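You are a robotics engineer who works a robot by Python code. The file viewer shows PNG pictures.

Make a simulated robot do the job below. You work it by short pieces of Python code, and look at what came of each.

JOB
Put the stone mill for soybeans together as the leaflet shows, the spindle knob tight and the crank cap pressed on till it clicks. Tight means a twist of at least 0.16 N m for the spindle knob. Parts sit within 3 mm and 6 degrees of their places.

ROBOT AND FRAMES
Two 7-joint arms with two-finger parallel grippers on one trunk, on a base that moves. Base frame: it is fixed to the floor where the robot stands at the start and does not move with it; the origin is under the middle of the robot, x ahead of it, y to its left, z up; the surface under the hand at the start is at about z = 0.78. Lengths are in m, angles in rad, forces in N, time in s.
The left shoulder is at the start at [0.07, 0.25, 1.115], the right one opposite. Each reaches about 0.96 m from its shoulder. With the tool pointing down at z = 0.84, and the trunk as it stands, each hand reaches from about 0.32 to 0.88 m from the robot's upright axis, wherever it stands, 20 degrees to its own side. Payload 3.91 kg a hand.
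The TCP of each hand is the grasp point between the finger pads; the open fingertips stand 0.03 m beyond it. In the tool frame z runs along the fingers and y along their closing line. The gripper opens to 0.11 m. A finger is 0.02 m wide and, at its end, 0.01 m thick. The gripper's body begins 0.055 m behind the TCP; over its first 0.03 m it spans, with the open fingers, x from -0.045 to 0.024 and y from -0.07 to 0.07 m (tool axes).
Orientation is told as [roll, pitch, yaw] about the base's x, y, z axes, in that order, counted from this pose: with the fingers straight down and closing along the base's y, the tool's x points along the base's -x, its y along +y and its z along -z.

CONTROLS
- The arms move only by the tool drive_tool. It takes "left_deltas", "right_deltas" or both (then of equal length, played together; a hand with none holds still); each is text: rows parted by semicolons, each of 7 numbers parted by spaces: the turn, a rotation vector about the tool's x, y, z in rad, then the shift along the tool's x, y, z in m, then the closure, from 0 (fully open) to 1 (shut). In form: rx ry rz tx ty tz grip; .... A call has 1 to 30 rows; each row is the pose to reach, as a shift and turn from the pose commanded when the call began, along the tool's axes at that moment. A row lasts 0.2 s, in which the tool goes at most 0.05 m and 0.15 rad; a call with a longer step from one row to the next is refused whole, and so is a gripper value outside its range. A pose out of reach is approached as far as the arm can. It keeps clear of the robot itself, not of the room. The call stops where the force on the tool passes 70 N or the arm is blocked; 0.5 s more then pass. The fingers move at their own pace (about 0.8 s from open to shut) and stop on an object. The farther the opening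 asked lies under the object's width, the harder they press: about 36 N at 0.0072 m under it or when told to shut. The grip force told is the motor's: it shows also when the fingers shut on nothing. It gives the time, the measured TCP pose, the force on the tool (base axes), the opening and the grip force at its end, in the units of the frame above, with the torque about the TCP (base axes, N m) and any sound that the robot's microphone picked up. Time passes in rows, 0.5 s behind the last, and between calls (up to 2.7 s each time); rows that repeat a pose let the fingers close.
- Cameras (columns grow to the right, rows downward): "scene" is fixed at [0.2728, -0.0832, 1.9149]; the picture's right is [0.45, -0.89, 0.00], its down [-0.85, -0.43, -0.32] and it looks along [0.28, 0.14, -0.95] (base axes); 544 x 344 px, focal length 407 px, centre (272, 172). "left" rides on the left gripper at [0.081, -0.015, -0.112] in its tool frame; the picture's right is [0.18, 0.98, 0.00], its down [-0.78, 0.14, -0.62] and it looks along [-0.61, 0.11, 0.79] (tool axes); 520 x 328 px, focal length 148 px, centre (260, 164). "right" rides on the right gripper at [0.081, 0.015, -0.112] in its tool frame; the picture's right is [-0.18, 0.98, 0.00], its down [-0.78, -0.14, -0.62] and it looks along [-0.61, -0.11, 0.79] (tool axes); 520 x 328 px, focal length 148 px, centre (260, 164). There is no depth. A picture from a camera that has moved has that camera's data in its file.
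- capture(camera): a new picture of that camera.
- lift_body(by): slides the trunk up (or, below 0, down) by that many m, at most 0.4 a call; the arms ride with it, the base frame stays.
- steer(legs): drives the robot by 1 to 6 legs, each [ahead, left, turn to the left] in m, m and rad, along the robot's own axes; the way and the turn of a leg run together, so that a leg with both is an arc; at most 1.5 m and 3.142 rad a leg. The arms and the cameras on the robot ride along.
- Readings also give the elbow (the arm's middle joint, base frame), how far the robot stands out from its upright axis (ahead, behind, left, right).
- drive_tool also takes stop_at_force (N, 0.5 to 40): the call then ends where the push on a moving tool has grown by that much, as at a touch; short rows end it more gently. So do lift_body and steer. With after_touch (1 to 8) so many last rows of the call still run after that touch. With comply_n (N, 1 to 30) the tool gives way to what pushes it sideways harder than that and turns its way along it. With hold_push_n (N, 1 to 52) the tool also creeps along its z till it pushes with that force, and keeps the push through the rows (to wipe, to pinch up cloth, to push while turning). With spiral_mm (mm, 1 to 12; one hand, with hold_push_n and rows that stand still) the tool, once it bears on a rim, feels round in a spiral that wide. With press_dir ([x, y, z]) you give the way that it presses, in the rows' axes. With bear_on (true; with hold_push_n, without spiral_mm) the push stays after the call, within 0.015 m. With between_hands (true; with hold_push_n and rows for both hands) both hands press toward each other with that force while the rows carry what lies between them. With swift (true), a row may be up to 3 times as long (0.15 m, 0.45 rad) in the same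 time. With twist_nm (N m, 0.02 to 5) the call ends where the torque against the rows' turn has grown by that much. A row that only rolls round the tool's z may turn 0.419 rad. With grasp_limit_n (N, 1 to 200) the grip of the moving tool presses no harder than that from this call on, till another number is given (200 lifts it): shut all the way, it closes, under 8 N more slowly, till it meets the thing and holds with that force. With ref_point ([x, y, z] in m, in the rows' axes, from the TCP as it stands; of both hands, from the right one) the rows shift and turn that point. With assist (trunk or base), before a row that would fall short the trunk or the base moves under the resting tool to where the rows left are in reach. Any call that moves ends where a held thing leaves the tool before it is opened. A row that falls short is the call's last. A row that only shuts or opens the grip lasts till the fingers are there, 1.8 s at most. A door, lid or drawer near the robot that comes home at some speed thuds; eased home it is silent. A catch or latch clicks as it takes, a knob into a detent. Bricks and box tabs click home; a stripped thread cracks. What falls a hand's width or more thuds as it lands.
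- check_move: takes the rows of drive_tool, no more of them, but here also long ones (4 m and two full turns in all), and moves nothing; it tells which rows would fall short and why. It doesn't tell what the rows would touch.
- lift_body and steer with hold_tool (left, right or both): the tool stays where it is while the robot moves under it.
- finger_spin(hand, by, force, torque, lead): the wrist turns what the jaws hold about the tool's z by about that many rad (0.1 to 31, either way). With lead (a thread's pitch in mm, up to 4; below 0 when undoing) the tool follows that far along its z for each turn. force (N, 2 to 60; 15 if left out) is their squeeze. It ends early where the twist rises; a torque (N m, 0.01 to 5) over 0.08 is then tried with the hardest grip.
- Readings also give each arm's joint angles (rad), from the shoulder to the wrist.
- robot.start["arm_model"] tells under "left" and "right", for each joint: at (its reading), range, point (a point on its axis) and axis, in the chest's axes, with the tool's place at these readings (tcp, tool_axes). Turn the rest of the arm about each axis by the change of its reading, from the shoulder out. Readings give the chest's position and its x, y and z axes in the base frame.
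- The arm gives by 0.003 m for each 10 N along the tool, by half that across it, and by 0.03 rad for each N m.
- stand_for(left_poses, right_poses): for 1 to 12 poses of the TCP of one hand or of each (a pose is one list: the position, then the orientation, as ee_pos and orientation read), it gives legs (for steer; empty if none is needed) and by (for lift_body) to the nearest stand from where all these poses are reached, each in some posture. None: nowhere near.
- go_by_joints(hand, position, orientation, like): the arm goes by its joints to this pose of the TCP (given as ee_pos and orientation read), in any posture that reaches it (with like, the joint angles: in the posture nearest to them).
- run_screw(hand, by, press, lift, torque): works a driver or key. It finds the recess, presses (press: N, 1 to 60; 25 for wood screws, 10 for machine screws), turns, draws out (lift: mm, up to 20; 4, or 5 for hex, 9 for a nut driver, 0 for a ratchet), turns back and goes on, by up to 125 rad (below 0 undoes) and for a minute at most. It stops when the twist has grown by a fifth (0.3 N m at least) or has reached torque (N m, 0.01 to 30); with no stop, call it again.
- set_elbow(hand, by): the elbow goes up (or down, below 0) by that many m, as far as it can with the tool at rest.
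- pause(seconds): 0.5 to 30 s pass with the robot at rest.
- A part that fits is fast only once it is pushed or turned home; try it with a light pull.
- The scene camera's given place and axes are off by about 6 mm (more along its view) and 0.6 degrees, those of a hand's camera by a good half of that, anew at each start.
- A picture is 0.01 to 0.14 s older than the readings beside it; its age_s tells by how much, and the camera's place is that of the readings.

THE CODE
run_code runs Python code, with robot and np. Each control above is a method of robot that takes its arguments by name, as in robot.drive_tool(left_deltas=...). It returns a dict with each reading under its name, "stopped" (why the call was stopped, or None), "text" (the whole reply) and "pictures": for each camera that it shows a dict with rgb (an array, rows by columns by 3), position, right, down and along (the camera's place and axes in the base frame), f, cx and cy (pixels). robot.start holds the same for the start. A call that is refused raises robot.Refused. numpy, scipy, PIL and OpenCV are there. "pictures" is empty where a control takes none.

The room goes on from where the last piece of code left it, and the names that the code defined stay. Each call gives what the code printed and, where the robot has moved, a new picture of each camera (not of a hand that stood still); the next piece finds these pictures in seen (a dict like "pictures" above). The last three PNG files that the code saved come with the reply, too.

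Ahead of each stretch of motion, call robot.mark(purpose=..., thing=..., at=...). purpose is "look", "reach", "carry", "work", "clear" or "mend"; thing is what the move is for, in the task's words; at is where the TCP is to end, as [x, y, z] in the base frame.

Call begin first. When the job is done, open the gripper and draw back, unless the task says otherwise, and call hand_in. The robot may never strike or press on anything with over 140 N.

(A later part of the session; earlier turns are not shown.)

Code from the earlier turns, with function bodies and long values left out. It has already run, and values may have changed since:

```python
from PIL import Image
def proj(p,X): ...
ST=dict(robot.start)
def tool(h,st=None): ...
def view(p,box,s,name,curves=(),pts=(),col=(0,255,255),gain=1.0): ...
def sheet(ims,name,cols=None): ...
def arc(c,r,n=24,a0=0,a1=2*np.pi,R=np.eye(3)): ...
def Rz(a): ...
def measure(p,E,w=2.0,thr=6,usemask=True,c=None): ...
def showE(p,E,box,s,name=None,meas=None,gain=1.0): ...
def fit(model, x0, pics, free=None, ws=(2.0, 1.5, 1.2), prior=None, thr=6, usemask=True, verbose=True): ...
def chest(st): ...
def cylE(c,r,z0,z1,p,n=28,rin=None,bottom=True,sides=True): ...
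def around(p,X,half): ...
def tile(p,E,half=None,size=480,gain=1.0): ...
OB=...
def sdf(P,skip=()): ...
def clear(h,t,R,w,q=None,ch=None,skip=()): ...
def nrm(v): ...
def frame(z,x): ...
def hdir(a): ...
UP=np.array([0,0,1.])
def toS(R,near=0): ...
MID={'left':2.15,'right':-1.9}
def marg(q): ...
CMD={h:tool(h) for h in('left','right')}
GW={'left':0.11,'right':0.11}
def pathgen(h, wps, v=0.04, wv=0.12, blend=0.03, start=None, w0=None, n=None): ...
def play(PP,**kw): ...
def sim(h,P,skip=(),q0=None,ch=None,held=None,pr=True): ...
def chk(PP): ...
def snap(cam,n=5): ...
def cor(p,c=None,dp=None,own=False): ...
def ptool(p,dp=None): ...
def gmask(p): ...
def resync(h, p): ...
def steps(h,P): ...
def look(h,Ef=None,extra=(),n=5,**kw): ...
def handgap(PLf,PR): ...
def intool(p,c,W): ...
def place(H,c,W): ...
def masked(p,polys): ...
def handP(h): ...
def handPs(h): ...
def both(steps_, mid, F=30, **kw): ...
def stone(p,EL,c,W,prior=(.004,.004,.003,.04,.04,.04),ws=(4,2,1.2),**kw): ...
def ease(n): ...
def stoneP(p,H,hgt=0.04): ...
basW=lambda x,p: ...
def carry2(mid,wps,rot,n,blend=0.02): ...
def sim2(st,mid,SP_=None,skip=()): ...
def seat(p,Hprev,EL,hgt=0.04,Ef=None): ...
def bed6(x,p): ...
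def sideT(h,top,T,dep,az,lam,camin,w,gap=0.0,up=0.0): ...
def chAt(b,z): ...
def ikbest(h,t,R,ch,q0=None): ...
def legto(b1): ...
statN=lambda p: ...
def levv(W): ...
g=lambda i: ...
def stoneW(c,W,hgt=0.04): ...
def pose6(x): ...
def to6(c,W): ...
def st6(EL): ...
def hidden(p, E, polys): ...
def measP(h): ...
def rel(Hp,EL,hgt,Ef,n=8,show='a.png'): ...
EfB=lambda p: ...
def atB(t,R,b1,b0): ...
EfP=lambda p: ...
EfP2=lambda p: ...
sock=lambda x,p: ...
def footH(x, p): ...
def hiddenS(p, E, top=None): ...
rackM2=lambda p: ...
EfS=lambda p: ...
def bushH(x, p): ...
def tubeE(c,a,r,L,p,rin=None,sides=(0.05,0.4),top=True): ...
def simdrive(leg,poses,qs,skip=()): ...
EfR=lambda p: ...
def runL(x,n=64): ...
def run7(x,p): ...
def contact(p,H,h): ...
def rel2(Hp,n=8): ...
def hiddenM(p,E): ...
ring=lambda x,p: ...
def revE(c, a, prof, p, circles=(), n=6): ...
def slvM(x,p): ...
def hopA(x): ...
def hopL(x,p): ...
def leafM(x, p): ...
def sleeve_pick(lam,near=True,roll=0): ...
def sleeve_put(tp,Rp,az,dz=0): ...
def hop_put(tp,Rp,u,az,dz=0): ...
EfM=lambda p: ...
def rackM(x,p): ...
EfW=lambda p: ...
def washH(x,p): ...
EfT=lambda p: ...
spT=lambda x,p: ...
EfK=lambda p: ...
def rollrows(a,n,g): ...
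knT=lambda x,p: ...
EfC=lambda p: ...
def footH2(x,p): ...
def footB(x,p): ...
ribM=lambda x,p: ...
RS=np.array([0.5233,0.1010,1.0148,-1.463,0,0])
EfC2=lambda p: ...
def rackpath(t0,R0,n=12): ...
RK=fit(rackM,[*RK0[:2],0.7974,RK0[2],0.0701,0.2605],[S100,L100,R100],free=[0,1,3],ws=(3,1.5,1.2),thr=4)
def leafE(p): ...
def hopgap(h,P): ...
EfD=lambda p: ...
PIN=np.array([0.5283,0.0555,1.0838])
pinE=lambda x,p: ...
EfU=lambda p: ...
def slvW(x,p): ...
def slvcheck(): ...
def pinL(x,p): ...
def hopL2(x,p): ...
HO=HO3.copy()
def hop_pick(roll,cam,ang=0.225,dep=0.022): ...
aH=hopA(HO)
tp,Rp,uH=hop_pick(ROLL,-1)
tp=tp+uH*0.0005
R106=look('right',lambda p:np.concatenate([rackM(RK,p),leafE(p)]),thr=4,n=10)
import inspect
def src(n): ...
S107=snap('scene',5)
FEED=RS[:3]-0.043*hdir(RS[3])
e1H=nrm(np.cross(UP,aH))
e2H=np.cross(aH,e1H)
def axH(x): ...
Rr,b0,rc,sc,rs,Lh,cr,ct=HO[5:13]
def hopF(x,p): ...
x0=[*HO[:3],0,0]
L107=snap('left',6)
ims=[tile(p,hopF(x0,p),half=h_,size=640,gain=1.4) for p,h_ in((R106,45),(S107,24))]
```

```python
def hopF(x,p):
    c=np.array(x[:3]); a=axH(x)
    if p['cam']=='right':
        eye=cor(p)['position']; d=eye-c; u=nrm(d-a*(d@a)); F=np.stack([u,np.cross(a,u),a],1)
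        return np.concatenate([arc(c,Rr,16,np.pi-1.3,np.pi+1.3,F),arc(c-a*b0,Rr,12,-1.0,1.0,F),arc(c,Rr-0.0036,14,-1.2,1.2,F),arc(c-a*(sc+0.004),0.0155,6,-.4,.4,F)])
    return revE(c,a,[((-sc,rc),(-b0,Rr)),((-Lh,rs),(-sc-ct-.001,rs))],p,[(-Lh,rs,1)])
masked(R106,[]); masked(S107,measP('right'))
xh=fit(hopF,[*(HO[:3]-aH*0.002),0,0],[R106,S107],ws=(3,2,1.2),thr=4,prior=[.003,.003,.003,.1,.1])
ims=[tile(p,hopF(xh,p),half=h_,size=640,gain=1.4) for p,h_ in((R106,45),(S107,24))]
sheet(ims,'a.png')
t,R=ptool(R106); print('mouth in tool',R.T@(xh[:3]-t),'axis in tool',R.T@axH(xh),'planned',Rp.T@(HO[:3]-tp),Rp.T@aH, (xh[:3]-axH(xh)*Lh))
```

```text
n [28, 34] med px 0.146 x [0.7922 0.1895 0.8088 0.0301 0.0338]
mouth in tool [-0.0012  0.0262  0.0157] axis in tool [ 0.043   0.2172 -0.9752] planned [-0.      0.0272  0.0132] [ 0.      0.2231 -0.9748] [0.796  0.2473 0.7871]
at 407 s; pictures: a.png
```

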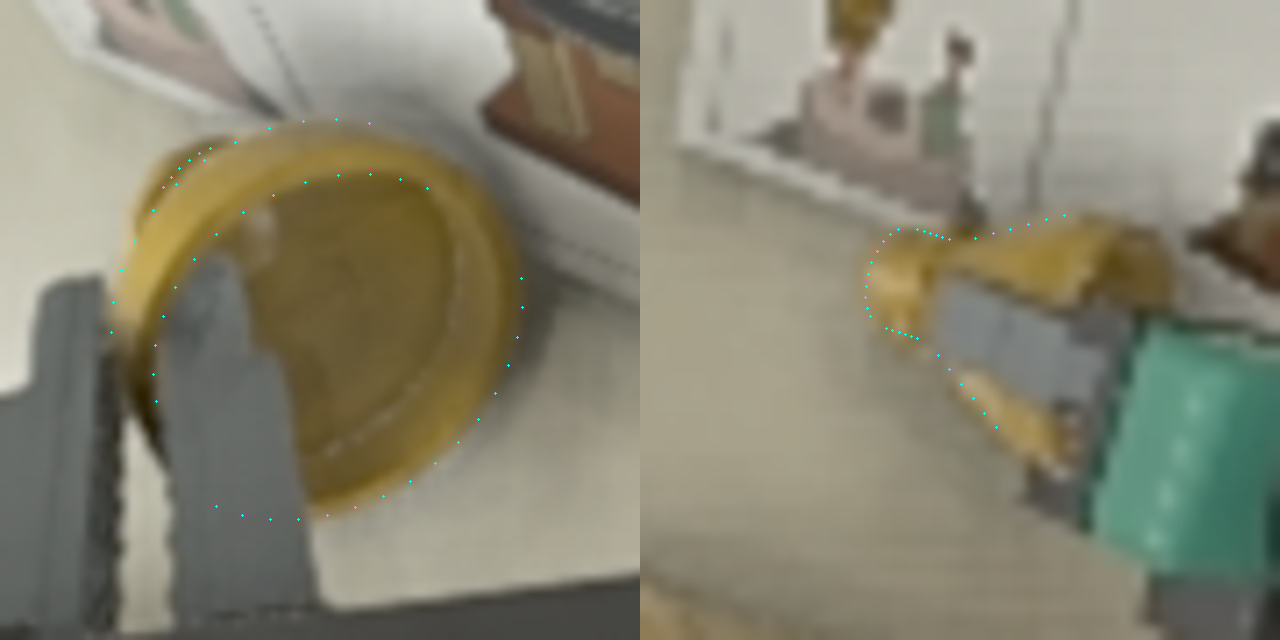

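```python
resync('right',R106)
t,R=ptool(R106)
a_t=nrm(np.array([0.02,0.22,-0.975])); m_t=R.T@(xh[:3]-t); u_t=nrm(-np.array([0,1.,0])+a_t*a_t[1])
HHO=(m_t-a_t*Lh, frame(a_t,u_t))   # spigot end in tool
prof=[(0,.0115),(.012,.0115),(.012,.0155),(.016,.0155),(.018,.0135),(.033,.021),(.049,.029),(.062,.029)]
hopT=np.array([HHO[0]+HHO[1]@[r_*np.cos(b),r_*np.sin(b),s] for s,r_ in prof for b in np.linspace(0,2*np.pi,16,endpoint=False)])
print(toS(CMD['right'][1],MID['right']), cor(L107)['position'])
for az in (-1.0,-0.5,0,0.5,1.0,1.5,2.0):
    tg,Rg=place(HHO,FEED-UP*0.012,Rz(az)); q,e=ikbest('right',tg,Rg,chest(ST),ST['right_joint angles'])
    print(az,np.round(tg,3),np.round(toS(Rg,MID['right']),2),'e %.4f'%e,marg(q),np.round(q,2),clear('right',tg,Rg,0.03,q,chest(ST)),'cam',np.round(tg+Rg@[0.081,0.015,-0.112],3), handgap([(*CMD['left'],0.04)],[(tg,Rg,0.03)]))
```

```text
resync [ 0.2  0.5 -0.7] [-4.6 -8.2  1.6]
[ 1.0305 -0.263  -2.7008] [0.5963 0.3887 1.2193]
-1.0 [0.534 0.119 1.074] [0.18 0.14 0.57] e 0.0000 0.52 [ 1.67  0.33 -1.63  2.   -1.4   1.3  -1.95] {'fing': (0.0036, 'mspin'), 'body': (0.0326, 'pin'), 'arm': (0.1249, 'pin')} cam [0.473 0.068 1.188] 0.1
-0.5 [0.544 0.129 1.074] [0.09 0.2  1.07] e 0.0000 0.5 [ 1.65  0.27 -1.62  1.88 -1.32  1.4  -2.5 ] {'fing': (0.0152, 'mspin'), 'body': (0.0541, 'pin'), 'arm': (0.1308, 'pin')} cam [0.515 0.055 1.188] 0.084
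0 [0.548 0.143 1.074] [-0.02  0.22 -4.71] e 0.0000 0.25 [ 2.3  -0.1  -2.32  1.78 -0.48  0.9   2.76] {'fing': (0.0224, 'mspin'), 'body': (0.0715, 'pin'), 'arm': (0.1471, 'pin')} cam [0.558 0.064 1.188] 0.08
0.5 [0.545 0.157 1.074] [-0.12  0.18 -4.21] e 0.0000 0.31 [ 1.92  0.05 -1.9   1.72 -1.05  1.34  2.69] {'fing': (0.0239, 'mspin'), 'body': (0.0743, 'pin'), 'arm': (0.1558, 'pin')} cam [0.591 0.093 1.188] 0.063
1.0 [0.535 0.168 1.074] [-0.2   0.1  -3.71] e 0.0000 0.42 [ 1.75  0.02 -1.72  1.71 -1.27  1.58  2.34] {'fing': (0.0267, 'mspin'), 'body': (0.0755, 'pin'), 'arm': (0.1455, 'pin')} cam [0.607 0.134 1.188] 0.021
1.5 [0.522 0.173 1.074] [-0.22 -0.   -3.21] e 0.0000 0.38 [ 1.78 -0.03 -1.73  1.76 -1.33  1.59  1.93] {'fing': (0.0297, 'runner'), 'body': (0.0822, 'pin'), 'arm': (0.1482, 'pin')} cam [0.601 0.177 1.188] 0.019
2.0 [0.507 0.17  1.074] [-0.19 -0.11 -2.71] e 0.0000 0.37 [ 1.81 -0.03 -1.73  1.84 -1.41  1.57  1.53] {'fing': (0.029, 'runner'), 'body': (0.0792, 'pin'), 'arm': (0.149, 'pin')} cam [0.575 0.213 1.188] 0.018
at 407 s; pictures: none, as the robot has not moved
```

```python
AZH=0.6; WH=Rz(AZH)
tg,Rg=place(HHO,FEED+UP*0.008,WH); sg=toS(Rg,-4.1); t0,R0=CMD['right']; s0=toS(R0,-2.7)
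print(MID, s0, sg)
MID['right']=-3.0
wps=[(t0+[-0.016,-0.002,0.035],s0,0),(np.array([0.70,0.165,1.03]),s0+(sg-s0)*0.5,0),(tg+[0.025,0.003,0.035],sg,0),(tg,sg,0)]
P=pathgen('right',wps,v=0.035,wv=0.11,blend=0.04); print(len(P),steps('right',P))
qs=sim('right',P,held=hopT); chk({'right':P})
print([ (i,sdf(hopT@R.T+t)) for i,(t,R,w) in enumerate(P)])
print([ (i,clear('right',t,R,0.008)['body']) for i,(t,R,w) in enumerate(P)])
print(handgap([(*CMD['left'],0.04)]*len(P),P)); print(np.round(qs[::3],2))
```

```text
{'left': 2.15, 'right': -1.9} [ 1.0305 -0.263  -2.7008] [-0.1423  0.1714 -4.1101]
21 (np.float64(0.0332), np.float64(0.109))
right rows 21 ikerr 0.000 margin 0.42 {'fing': (0.0376, 'leaf', 0), 'body': (0.0292, 'table', 0), 'arm': (0.0421, 'spout', 0), 'held': (0.0057, 'leaf', 0)}
check: every row is in reach
[(0, (0.0057, 'leaf')), (1, (0.0332, 'leaf')), (2, (0.0525, 'leaf')), (3, (0.0683, 'table')), (4, (0.0788, 'rack')), (5, (0.0878, 'rack')), (6, (0.0841, 'rim2')), (7, (0.0743, 'rim1')), (8, (0.0687, 'rim1')), (9, (0.0631, 'rim1')), (10, (0.0623, 'rim1')), (11, (0.0515, 'runner')), (12, (0.0388, 'runner')), (13, (0.0287, 'runner')), (14, (0.0256, 'runner')), (15, (0.0164, 'runner')), (16, (0.0142, 'runner')), (17, (0.0261, 'runner')), (18, (0.0278, 'mspin')), (19, (0.0153, 'runner')), (20, (0.0083, 'runner'))]
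[(0, (0.0292, 'table')), (1, (0.0502, 'rack')), (2, (0.0571, 'rim0')), (3, (0.0635, 'rim1')), (4, (0.0654, 'rim1')), (5, (0.0625, 'rim0')), (6, (0.0592, 'rim0')), (7, (0.0683, 'rim0')), (8, (0.0608, 'runner')), (9, (0.0583, 'runner')), (10, (0.0648, 'runner')), (11, (0.0771, 'runner')), (12, (0.0835, 'pin')), (13, (0.0856, 'pin')), (14, (0.0902, 'pin')), (15, (0.0943, 'pin')), (16, (0.0989, 'pin')), (17, (0.1065, 'pin')), (18, (0.1123, 'pin')), (19, (0.0961, 'pin')), (20, (0.09, 'pin'))]
0.053
[[ 0.88  0.31 -1.3   1.28 -1.63  0.44  0.22]
 [ 1.04  0.37 -1.36  1.52 -1.91  0.67  0.91]
 [ 1.16  0.36 -1.36  1.61 -1.9   0.97  1.3 ]
 [ 1.29  0.32 -1.35  1.64 -1.8   1.25  1.63]
 [ 1.46  0.26 -1.45  1.66 -1.63  1.41  1.98]
 [ 1.69  0.18 -1.62  1.66 -1.36  1.46  2.3 ]
 [ 1.96  0.06 -1.84  1.65 -1.02  1.44  2.53]]
at 407 s; pictures: scene
```

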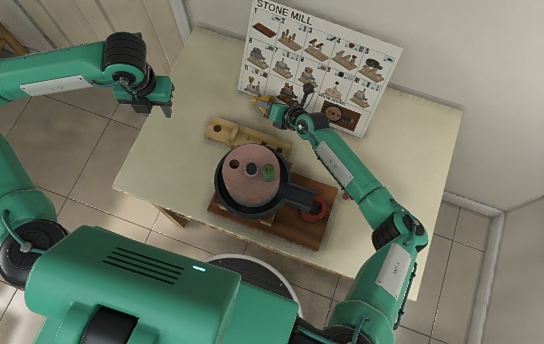

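```python
robot.mark(purpose='carry',thing='hopper',at=[float(a) for a in place(HHO,FEED-UP*0.012,WH)[0]])
P=pathgen('right',[(t0+[-0.02,-0.003,0.04],s0,0)],n=4); print(steps('right',P))
r=play({'right':P})
R108=snap('right',5); S108=snap('scene',6)
sheet([view(R106,(235,100,335,200),6,None,gain=1.4),view(R108,(235,100,335,200),6,None,gain=1.4),view(cor(S108),around(S108,tool('right')[0],40),7.5,None,gain=1.3)],'a.png')
```

```text
(np.float64(0.019), np.float64(0.0))
t 407.8 stopped: None
  right [0.756  0.1888 0.8741] [-0.943  0.589 -3.006] dev mm [ 0.   1.8 -0.6] mrad [-3.  1.  2.] F [0.6, -0.2, 0.0] T [0.02, -0.03, 0.0] w 0.0073 29.1 q [0.925, 0.356, -1.344, 1.41, -1.773, 0.429, 0.435]
  | right joints allow a turn about the tool's z of: [2.967, -3.491]
at 408 s; pictures: scene, right, a.png
```

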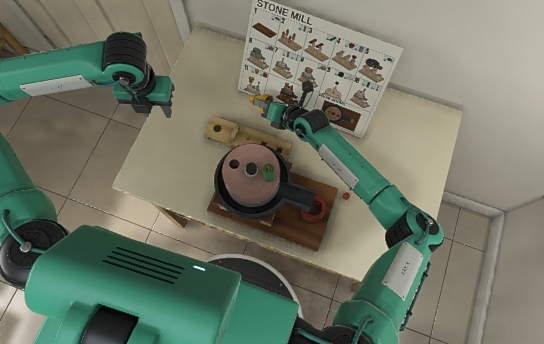

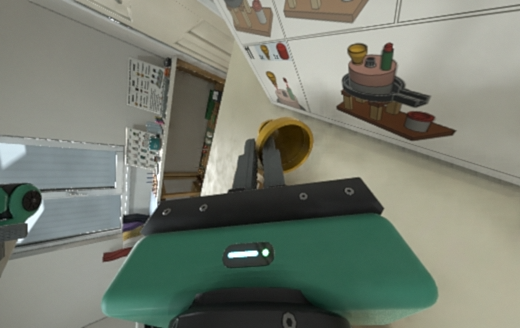

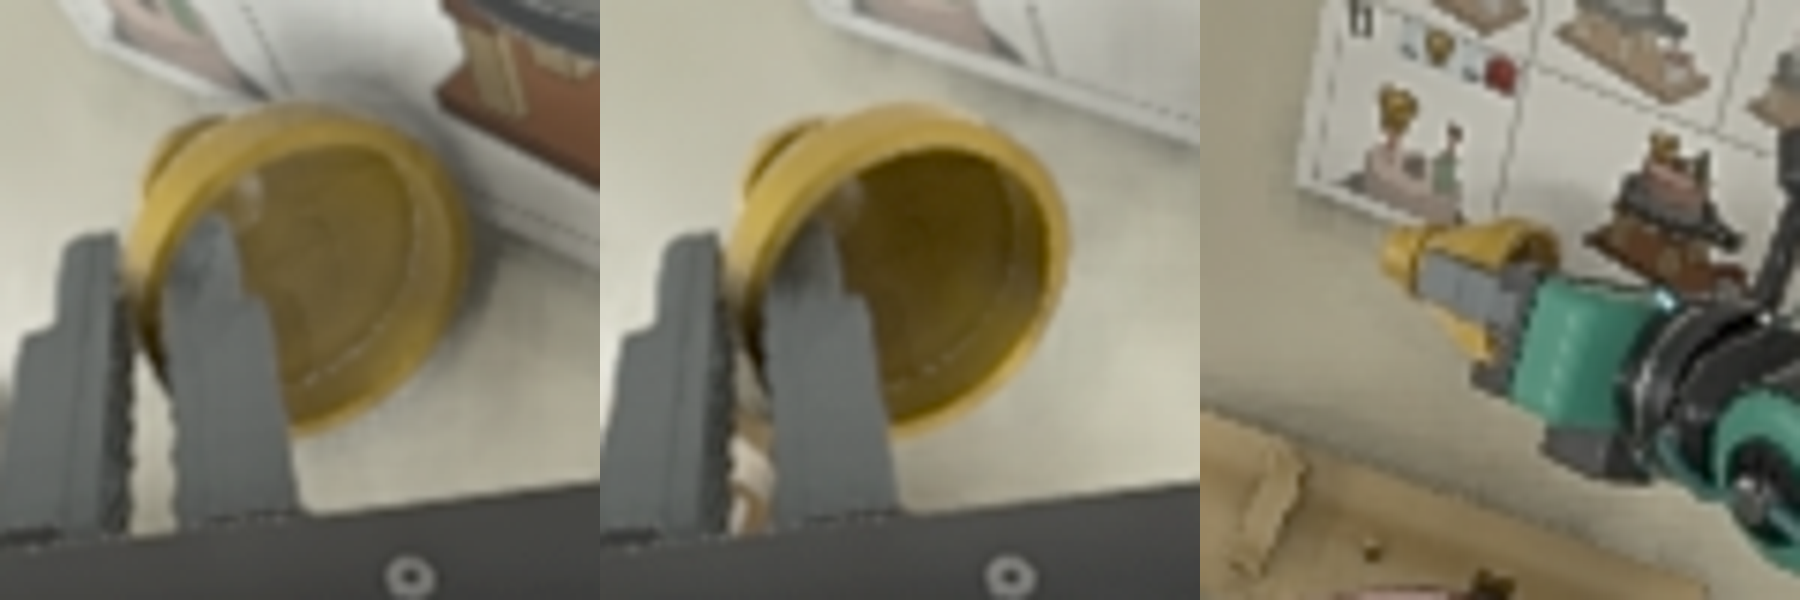

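```python
tg,Rg=place(HHO,FEED+UP*0.009,WH)
wps=[(np.array([0.705,0.168,1.055]),s0+(sg-s0)*0.45,0),(tg+[0.025,0.003,0.04],sg,0),(tg,sg,0)]
P=pathgen('right',wps,v=0.035,wv=0.11,blend=0.04); print(len(P),steps('right',P))
qs=sim('right',P,held=hopT); print(sorted((sdf(hopT@R.T+t),i) for i,(t,R,w) in enumerate(P))[:4])
r=play({'right':P})
R109=snap('right',8); L109=snap('left',10); S109=snap('scene',10)
t,R=tool('right'); c=t+R@(HHO[0]+HHO[1][:,2]*0.025)
sheet([view(cor(R109),around(R109,c,60),5,None,gain=1.3),view(cor(L109),around(L109,c,30),10,None,gain=1.3),view(cor(S109),around(S109,c,30),10,None,gain=1.3)],'a.png')
```

```text
21 (np.float64(0.0249), np.float64(0.105))
right rows 21 ikerr 0.000 margin 0.42 {'fing': (0.0438, 'mspin', 20), 'body': (0.0466, 'rim0', 0), 'arm': (0.0435, 'rim23', 0), 'held': (0.0093, 'runner', 20)}
[((0.0093, 'runner'), 20), ((0.0164, 'runner'), 19), ((0.0225, 'runner'), 15), ((0.0277, 'mspin'), 18)]
t 412.6 stopped: None
  right [0.5429 0.1594 1.0938] [0.219 0.016 2.172] dev mm [-0.2 -0.  -1.3] mrad [ 5. -0. -3.] F [-0.3, -0.2, -0.2] T [-0.02, 0.02, 0.01] w 0.0073 28.8 q [1.681, 0.089, -1.595, 1.728, -1.272, 1.642, 2.731]
  | right joints allow a turn about the tool's z of: [0.873, -5.76]
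at 413 s; pictures: scene, right, a.png
```

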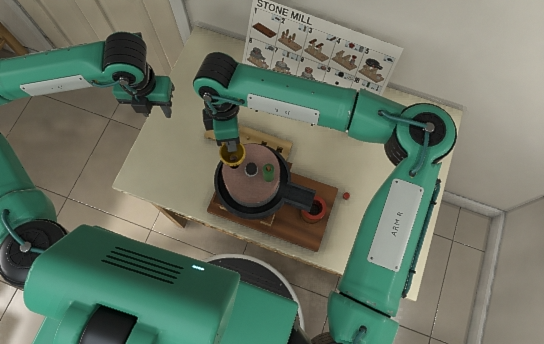

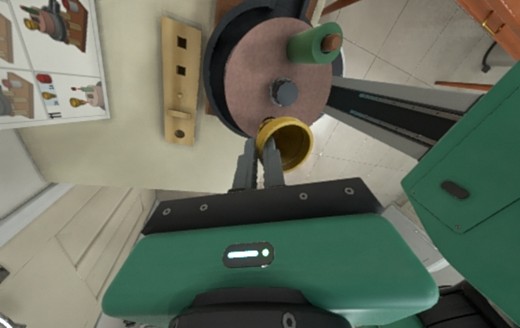

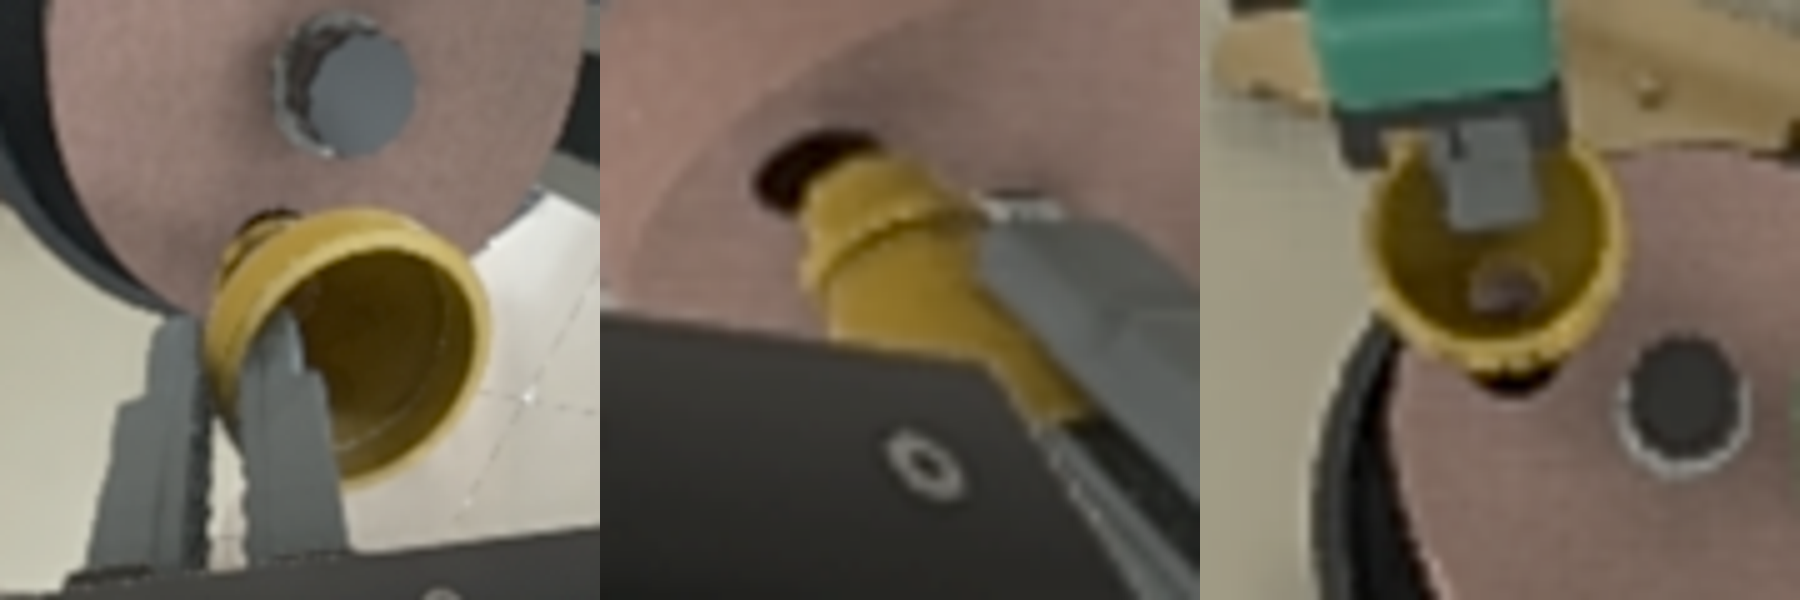

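```python
def hopWP(): t,R=tool('right'); return hopT@R.T+t
def EfV(p):
    E=np.concatenate([EfU(p),rackM(RK,p),cylE(PIN[:2],0.0124,1.016,1.0736,p,n=16)[:0]]); return E
pr=look('right',EfV,thr=4,n=8,extra=[hopWP()])
pl=look('left',EfV,thr=4,n=10,extra=measP('right')+[hopWP()])
ps=S109
def hopU(x,p):
    c=np.array(x[:3]); a=nrm(np.array([x[3],x[4],1.0])); m=c+a*Lh
    eye=cor(p)['position']; d=eye-m; u=nrm(d-a*(d@a)); F=np.stack([u,np.cross(a,u),a],1)
    if p['cam']=='right':
        return np.concatenate([arc(m,Rr,16,np.pi-1.3,np.pi+1.3,F),arc(m-a*b0,Rr,12,-1.0,1.0,F),arc(m,Rr-0.0036,14,-1.2,1.2,F),arc(m,Rr-0.0036,14,np.pi-1.2,np.pi+1.2,F)])
    if p['cam']=='left':
        return revE(c,a,[((0,0.0115),(0.011,0.0115)),((Lh-sc+.003,rc+.0015),(Lh-b0-.008,Rr-.0039))],p,[(0,0.0115,1),(0.016,0.0155,1)])
    return np.concatenate([arc(m,Rr,20,np.pi-2.2,np.pi+2.2,F),arc(m,Rr-0.0036,16,-1.4,1.4,F),arc(m-a*b0,Rr,12,-1.0,1.0,F)])
t,R=ptool(pr); c=t+R@HHO[0]; a=R@HHO[1][:,2]; x0=[*c,a[0],a[1]]; print('by hand',np.round((c-FEED)*1e3,1),a)
masked(pr,[]); masked(pl,measP('right')); masked(ps,measP('right'))
sheet([tile(p,np.concatenate([hopU(x0,p),arc(FEED,0.012,20)]),size=640,gain=1.3) for p in(pr,pl,ps)],'a.png')
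sheet([tile(p,EfV(p),size=900,gain=1.3) for p in(pr,pl)],'b.png')
```

```text
dp [3.1 0.9 1.  0.1 0.8 1.1] n 152 med 0.24
right vis-cmd [2.3 0.5 0.1] [ 4.4  1.3 -1.5]
dp [ 1.1  0.5 -1.1 -2.4  0.8 -1.1] n 91 med 0.14
left vis-cmd [-0.2  3.6 -2. ] [-4.4 -2.  -1.2]
by hand [2.1 0.9 9. ] [ 0.0013 -0.0044  1.    ]
at 413 s; pictures: a.png, b.png
```

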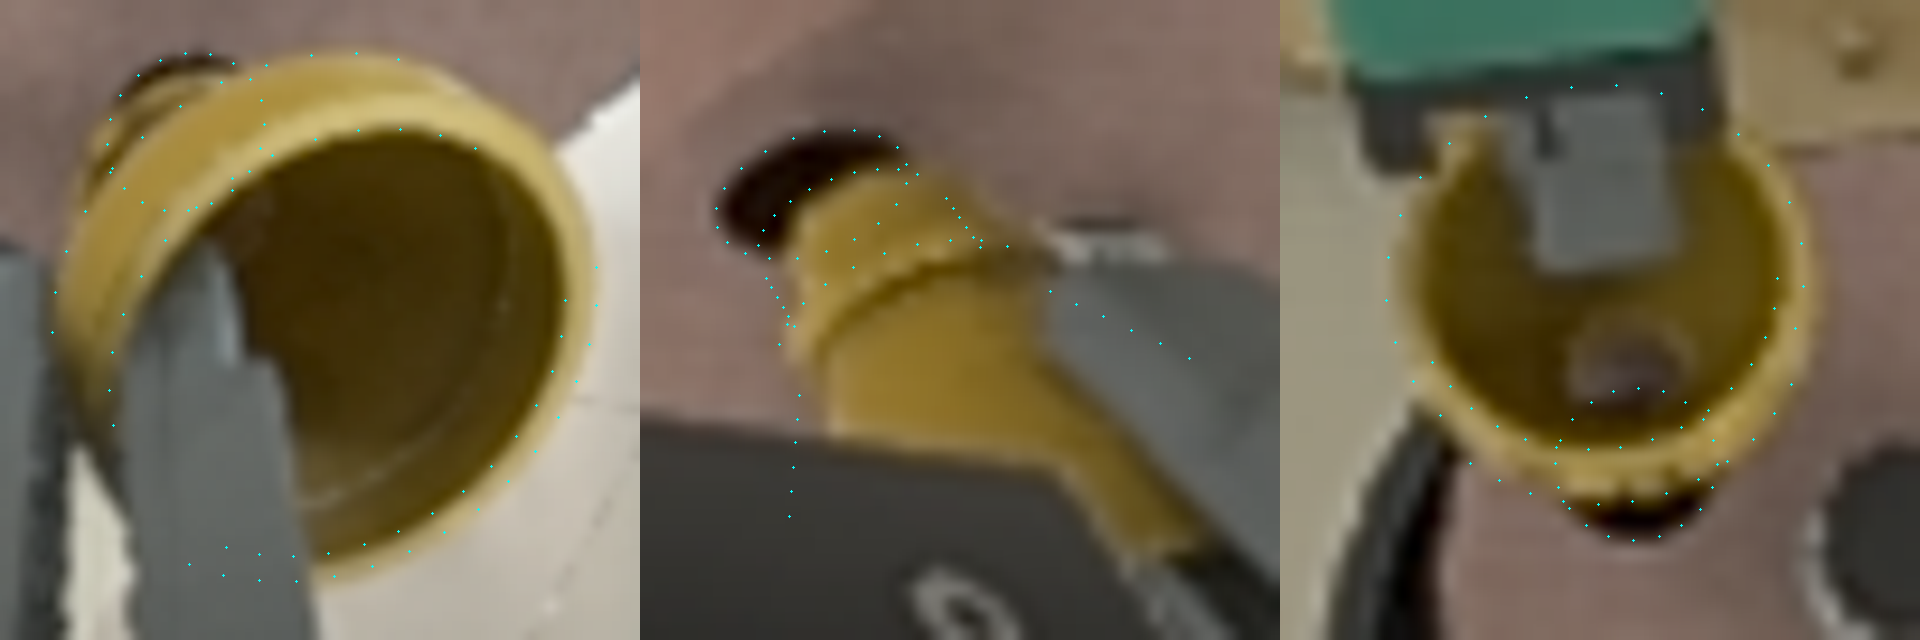

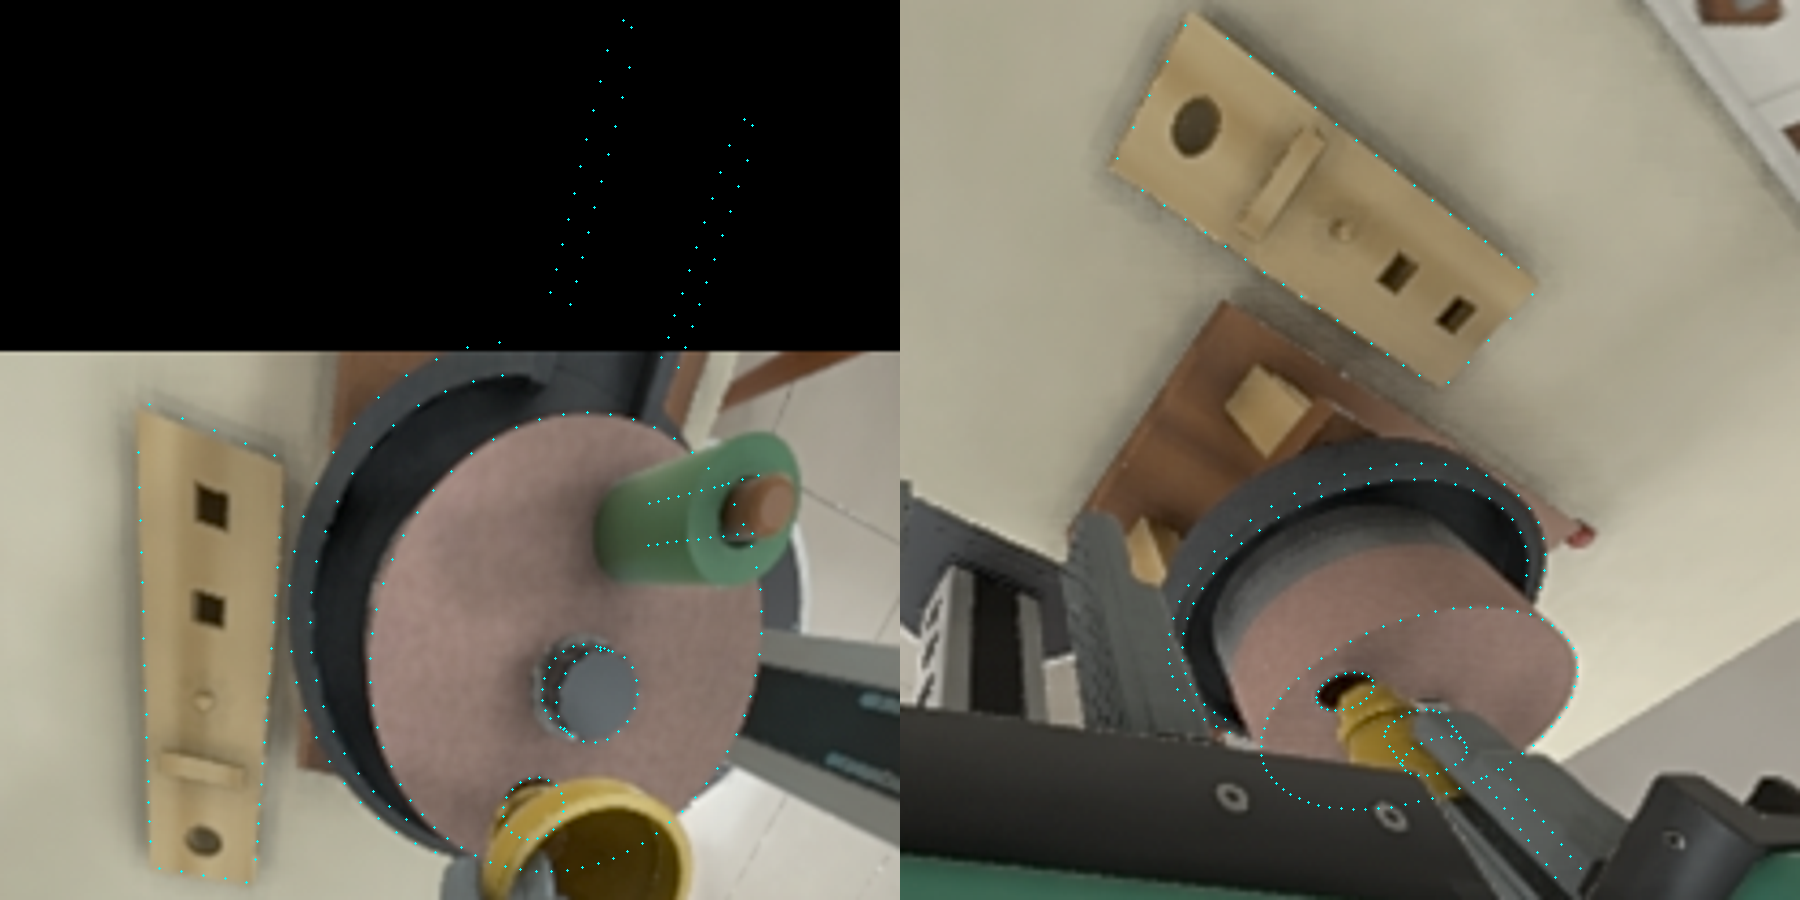

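```python
def hopU(x,p):
    c=np.array(x[:3]); a=nrm(np.array([x[3],x[4],1.0])); m=c+a*Lh
    eye=cor(p)['position']; d=eye-m; u=nrm(d-a*(d@a)); F=np.stack([u,np.cross(a,u),a],1)
    if p['cam']=='right':
        return np.concatenate([arc(m,Rr,16,np.pi-1.3,np.pi+1.3,F),arc(m-a*b0,Rr,12,-1.0,1.0,F),arc(m,Rr-0.0036,14,-1.2,1.2,F),arc(m,Rr-0.0036,14,np.pi-1.2,np.pi+1.2,F),arc(c+a*0.012,0.0155,6,-.5,.5,F)])
    if p['cam']=='left':
        return revE(c,a,[((0,0.0115),(0.011,0.0115)),((Lh-sc+.003,rc+.0015),(Lh-b0-.008,Rr-.0039))],p,[(0,0.0115,1),(0.016,0.0155,1)])
    return np.concatenate([arc(m,Rr,20,np.pi-2.2,np.pi+2.2,F),arc(m,Rr-0.0036,16,-1.4,1.4,F),arc(m-a*b0,Rr,12,-1.0,1.0,F)])
x1=list(x0); x1[0]-=0.003; x1[2]+=0.001; x1[3]=0.04
xu=fit(hopU,x1,[pr,pl,ps],ws=(2.5,1.5,1.2),thr=4,prior=[.004,.004,.003,.08,.08]); print(np.round((xu[:3]-FEED)*1e3,1),xu[3:])
ims=[]
for p in (pr,pl,ps):
    E=hopU(xu,p); uv=proj(cor(p),E[:,0]); c_=np.round((uv.min(0)+uv.max(0))/2); hf=int((uv.max(0)-uv.min(0)).max()/2+8)
    ims.append(showE(p,np.concatenate([E,arc(FEED,0.012,20)]),(c_[0]-hf,c_[1]-hf,c_[0]+hf,c_[1]+hf),640/(2*hf),meas=measure(p,E,1.2,4,True),gain=1.3))
sheet(ims,'a.png')
view(cor(pl),around(pl,FEED+UP*0.02,22),24,'b.png',gain=1.3)
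```

```text
n [36, 30, 38] med px 0.21 x [ 0.5251  0.1457  1.0264 -0.058  -0.0328]
[ 6.5  1.9 11.6] [-0.058  -0.0328]
at 413 s; pictures: a.png, b.png
```

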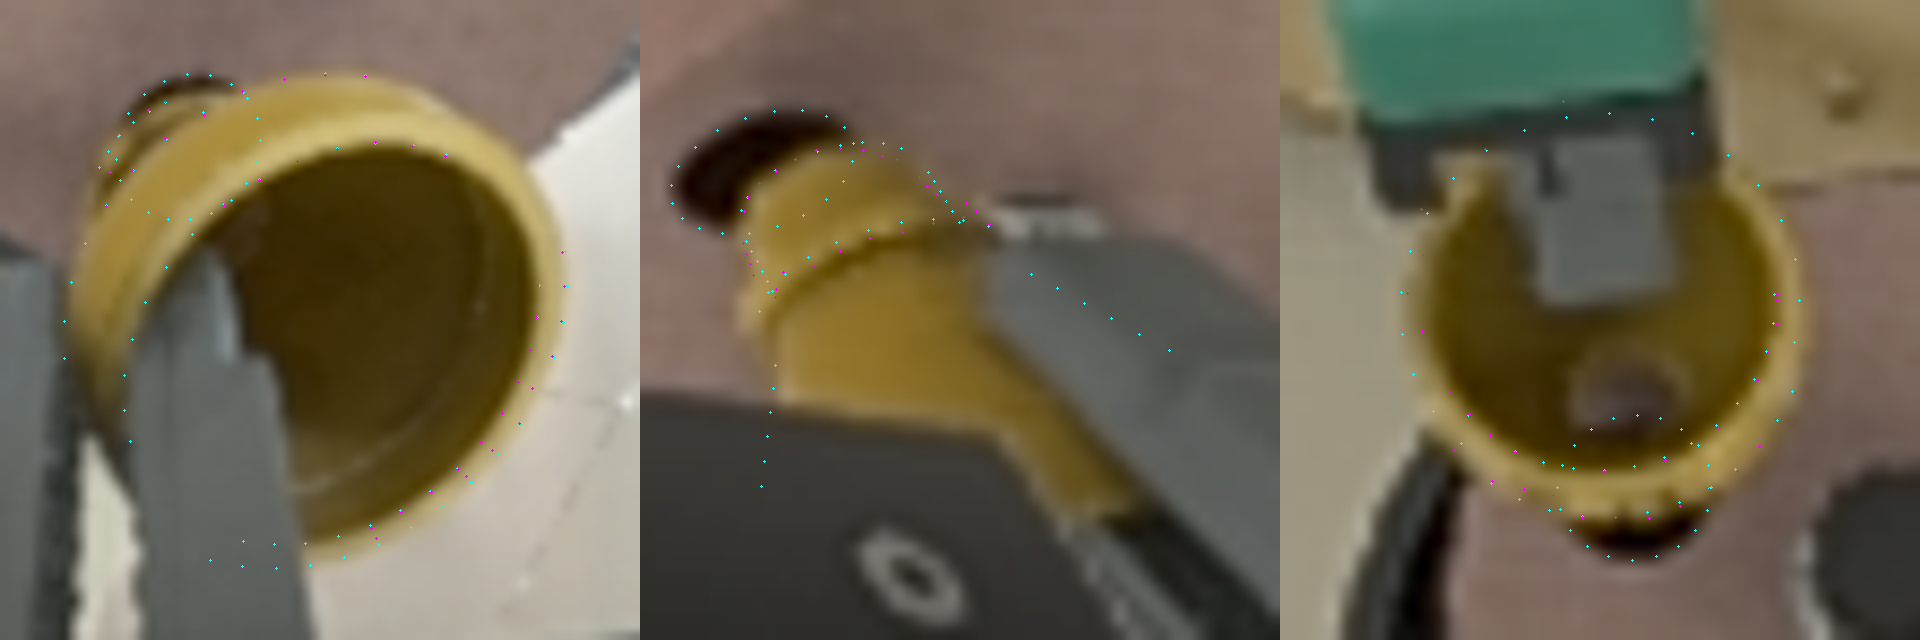

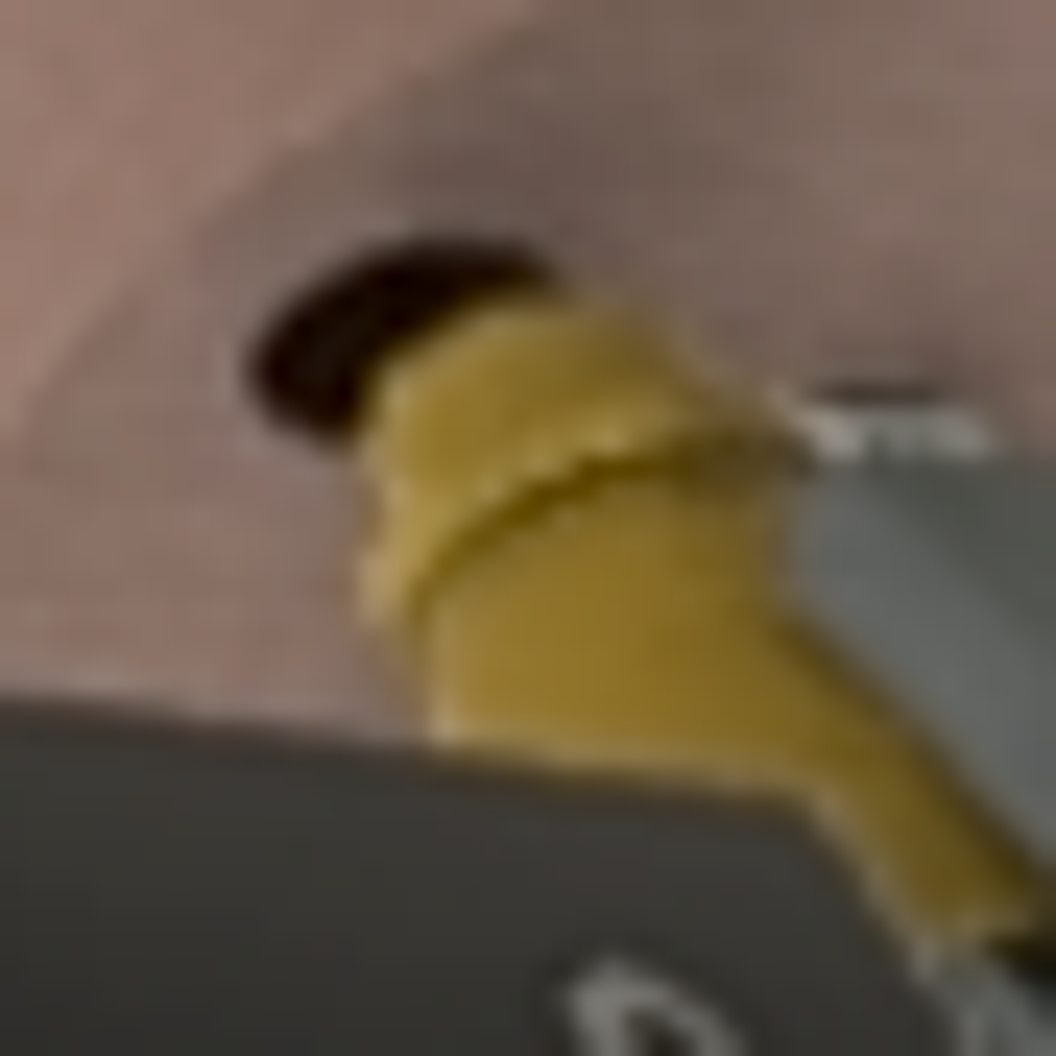

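```python
def hopV(x,p):
    c=np.array(x[:3]); a=nrm(np.array([x[3],x[4],1.0])); L_,rs_,Ro,Ri,bb_,crr,ctop,rth,sth,rcn=x[5:15]; m=c+a*L_
    eye=cor(p)['position']; d=eye-m; u=nrm(d-a*(d@a)); F=np.stack([u,np.cross(a,u),a],1)
    if p['cam']=='right':
        return np.concatenate([arc(m,Ro,16,np.pi-1.3,np.pi+1.3,F),arc(m-a*bb_,Ro,12,-1.0,1.0,F),arc(m,Ri,14,-1.4,1.4,F),arc(m,Ri,14,np.pi-1.4,np.pi+1.4,F),arc(c,rs_,6,-.55,.55,F)])
    if p['cam']=='left':
        E=revE(c,a,[((0.001,rs_),(0.007,rs_)),((0.026,rcn),(0.036,rcn+0.0049))],p,[],n=4)
        return np.concatenate([E[:12],arc(c,rs_,14,-1.4,1.4,F),arc(c+a*ctop,crr,12,-1.3,1.3,F)])
    return np.concatenate([arc(m,Ro,20,np.pi-2.4,np.pi+2.4,F),arc(m,Ri,16,-1.9,1.9,F)])
for p in (pr,pl): p['mask']=gmask(p).copy()
xs0=[*xu,Lh,0.0115,Rr,Rr-0.0036,b0,0.0155,0.016,0.009,0.016,0.0175]
xv=fit(hopV,xs0,[pr,pl,ps],ws=(2.0,1.5,1.2),thr=4,prior=[.004,.004,.003,.08,.08,.0006,.0003,.0003,.0005,.0005,.001,.001,1,1,.001]); print(np.round((xv[:3]-FEED)*1e3,1),xv[3:5])
def shw(model,x,pics,extra=None,name='a.png',size=640,pad=8,gain=1.3):
    ims=[]
    for p in pics:
        E=model(x,p); uv=proj(cor(p),E[:,0]); c_=np.round((uv.min(0)+uv.max(0))/2); hf=int((uv.max(0)-uv.min(0)).max()/2+pad)
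        ims.append(showE(p,E if extra is None else np.concatenate([E,extra]),(c_[0]-hf,c_[1]-hf,c_[0]+hf,c_[1]+hf),size/(2*hf),meas=measure(p,E,1.2,4,True),gain=gain))
    sheet(ims,name)
shw(hopV,xv,[pr,pl,ps],arc(FEED,0.012,20))
# the hole as each camera sees it
hl=lambda x,p:arc([x[0],x[1],FEED[2]],x[2],28)
for p in (pr,pl,ps):
    m_=p['mask'].copy(); masked(p,[hopT@ptool(pr)[1].T+ptool(pr)[0]+[0.002,0,0]]); print(p['cam'],np.round((fit(hl,[*FEED[:2],0.012],[p],thr=5,prior=[.002,.002,.0003],verbose=False)-[*FEED[:2],0.012])*1e3,1)); p['mask']=m_
```

```text
n [37, 31, 29] med px 0.149 x [ 0.5246  0.1463  1.0271 -0.0535 -0.0413  0.0607  0.0114  0.0286  0.0252  0.0132  0.0154  0.0166  0.009   0.016   0.0175]
[ 5.9  2.5 12.3] [-0.0535 -0.0413]
right [-0.2  0.   0. ]
left [ 0.4 -0.  -0.2]
scene [-0.1 -0.5 -0.1]
at 413 s; pictures: a.png
```

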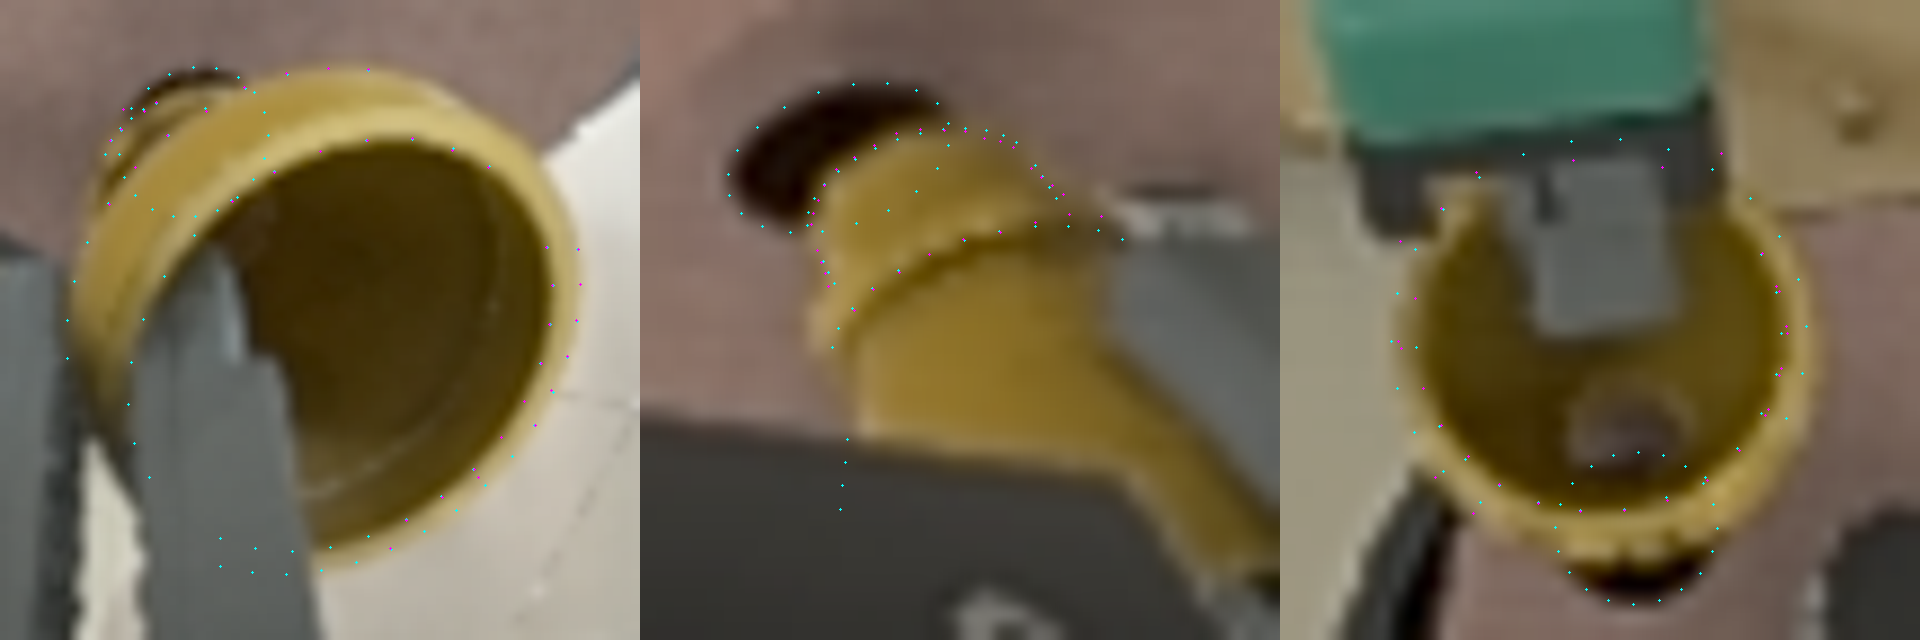

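```python
resync('right',pr)
aw=nrm(np.array([xv[3],xv[4],1.0])); HHO=intool(pr,xv[:3],frame(aw,hdir(AZH))); Lh=xv[5]
hopT=np.array([HHO[0]+HHO[1]@[r_*np.cos(b),r_*np.sin(b),s] for s,r_ in prof for b in np.linspace(0,2*np.pi,16,endpoint=False)])
tg,Rg=place(HHO,FEED+UP*0.004,WH)
P=pathgen('right',[(tg,toS(Rg,-4.1),0)],n=4); print(steps('right',P)); sim('right',P,held=hopT)
r=play({'right':P})
def hopcheck():
    pr=look('right',EfV,thr=4,n=8,extra=[hopWP()]); pl=look('left',EfV,thr=4,n=10,extra=measP('right')+[hopWP()]); ps=snap('scene',10)
    t,R=ptool(pr); c=t+R@HHO[0]; a=R@HHO[1][:,2]; x0=[*c,a[0],a[1],*xv[5:]]; print('by hand',np.round((c-FEED)*1e3,1),a)
    for p in (pr,pl): p.pop('mask',None); p['mask']=gmask(p).copy()
    masked(ps,measP('right'))
    x=fit(hopV,x0,[pr,pl,ps],free=range(5),ws=(2.0,1.5,1.2),thr=4,prior=[.002,.002,.002,.03,.03]+[1]*10); print('by sight',np.round((x[:3]-FEED)*1e3,1),x[3:5])
    shw(hopV,x,[pr,pl,ps],arc(FEED,0.012,20)); return pr,pl,ps,x
R110,L110,S110,xw_=hopcheck()
```

```text
resync [2.3 0.5 0.1] [ 4.4  1.3 -1.5]
(np.float64(0.0044), np.float64(0.029))
right rows 4 ikerr 0.000 margin 0.34 {'fing': (0.0372, 'mspin', 3), 'body': (0.0865, 'pin', 3), 'arm': (0.1659, 'pin', 0), 'held': (0.0043, 'runner', 3)}
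t 413.7 stopped: None
  right [0.5411 0.1606 1.0852] [0.286 0.021 2.175] dev mm [-2.   0.4  0.1] mrad [-0. -3. -0.] F [-0.1, -0.1, 0.3] T [0.02, 0.01, -0.04] w 0.0073 28.8 q [1.66, 0.072, -1.607, 1.693, -1.237, 1.667, 2.716]
  | right joints allow a turn about the tool's z of: [0.873, -5.76]
dp [ 2.1  1.1  1.1  1.   2.4 -0.2] n 154 med 0.23
right vis-cmd [-0.5  0.2  0.7] [ 0.8 -0.1  0.8]
dp [ 0.9  0.  -1.4 -1.5  0.1 -1. ] n 89 med 0.14
left vis-cmd [-0.1  2.9 -2.4] [-3.4 -2.6 -1.1]
by hand [-0.5  0.3  4.7] [-0.0001 -0.0008  1.    ]
n [38, 33, 28] med px 0.147 x [ 0.5188  0.1445  1.0196 -0.0105 -0.0084  0.0607  0.0114  0.0286  0.0252  0.0132  0.0154  0.0166  0.009   0.016   0.0175]
by sight [0.1 0.7 4.8] [-0.0105 -0.0084]
at 414 s; pictures: scene, right, a.png
```

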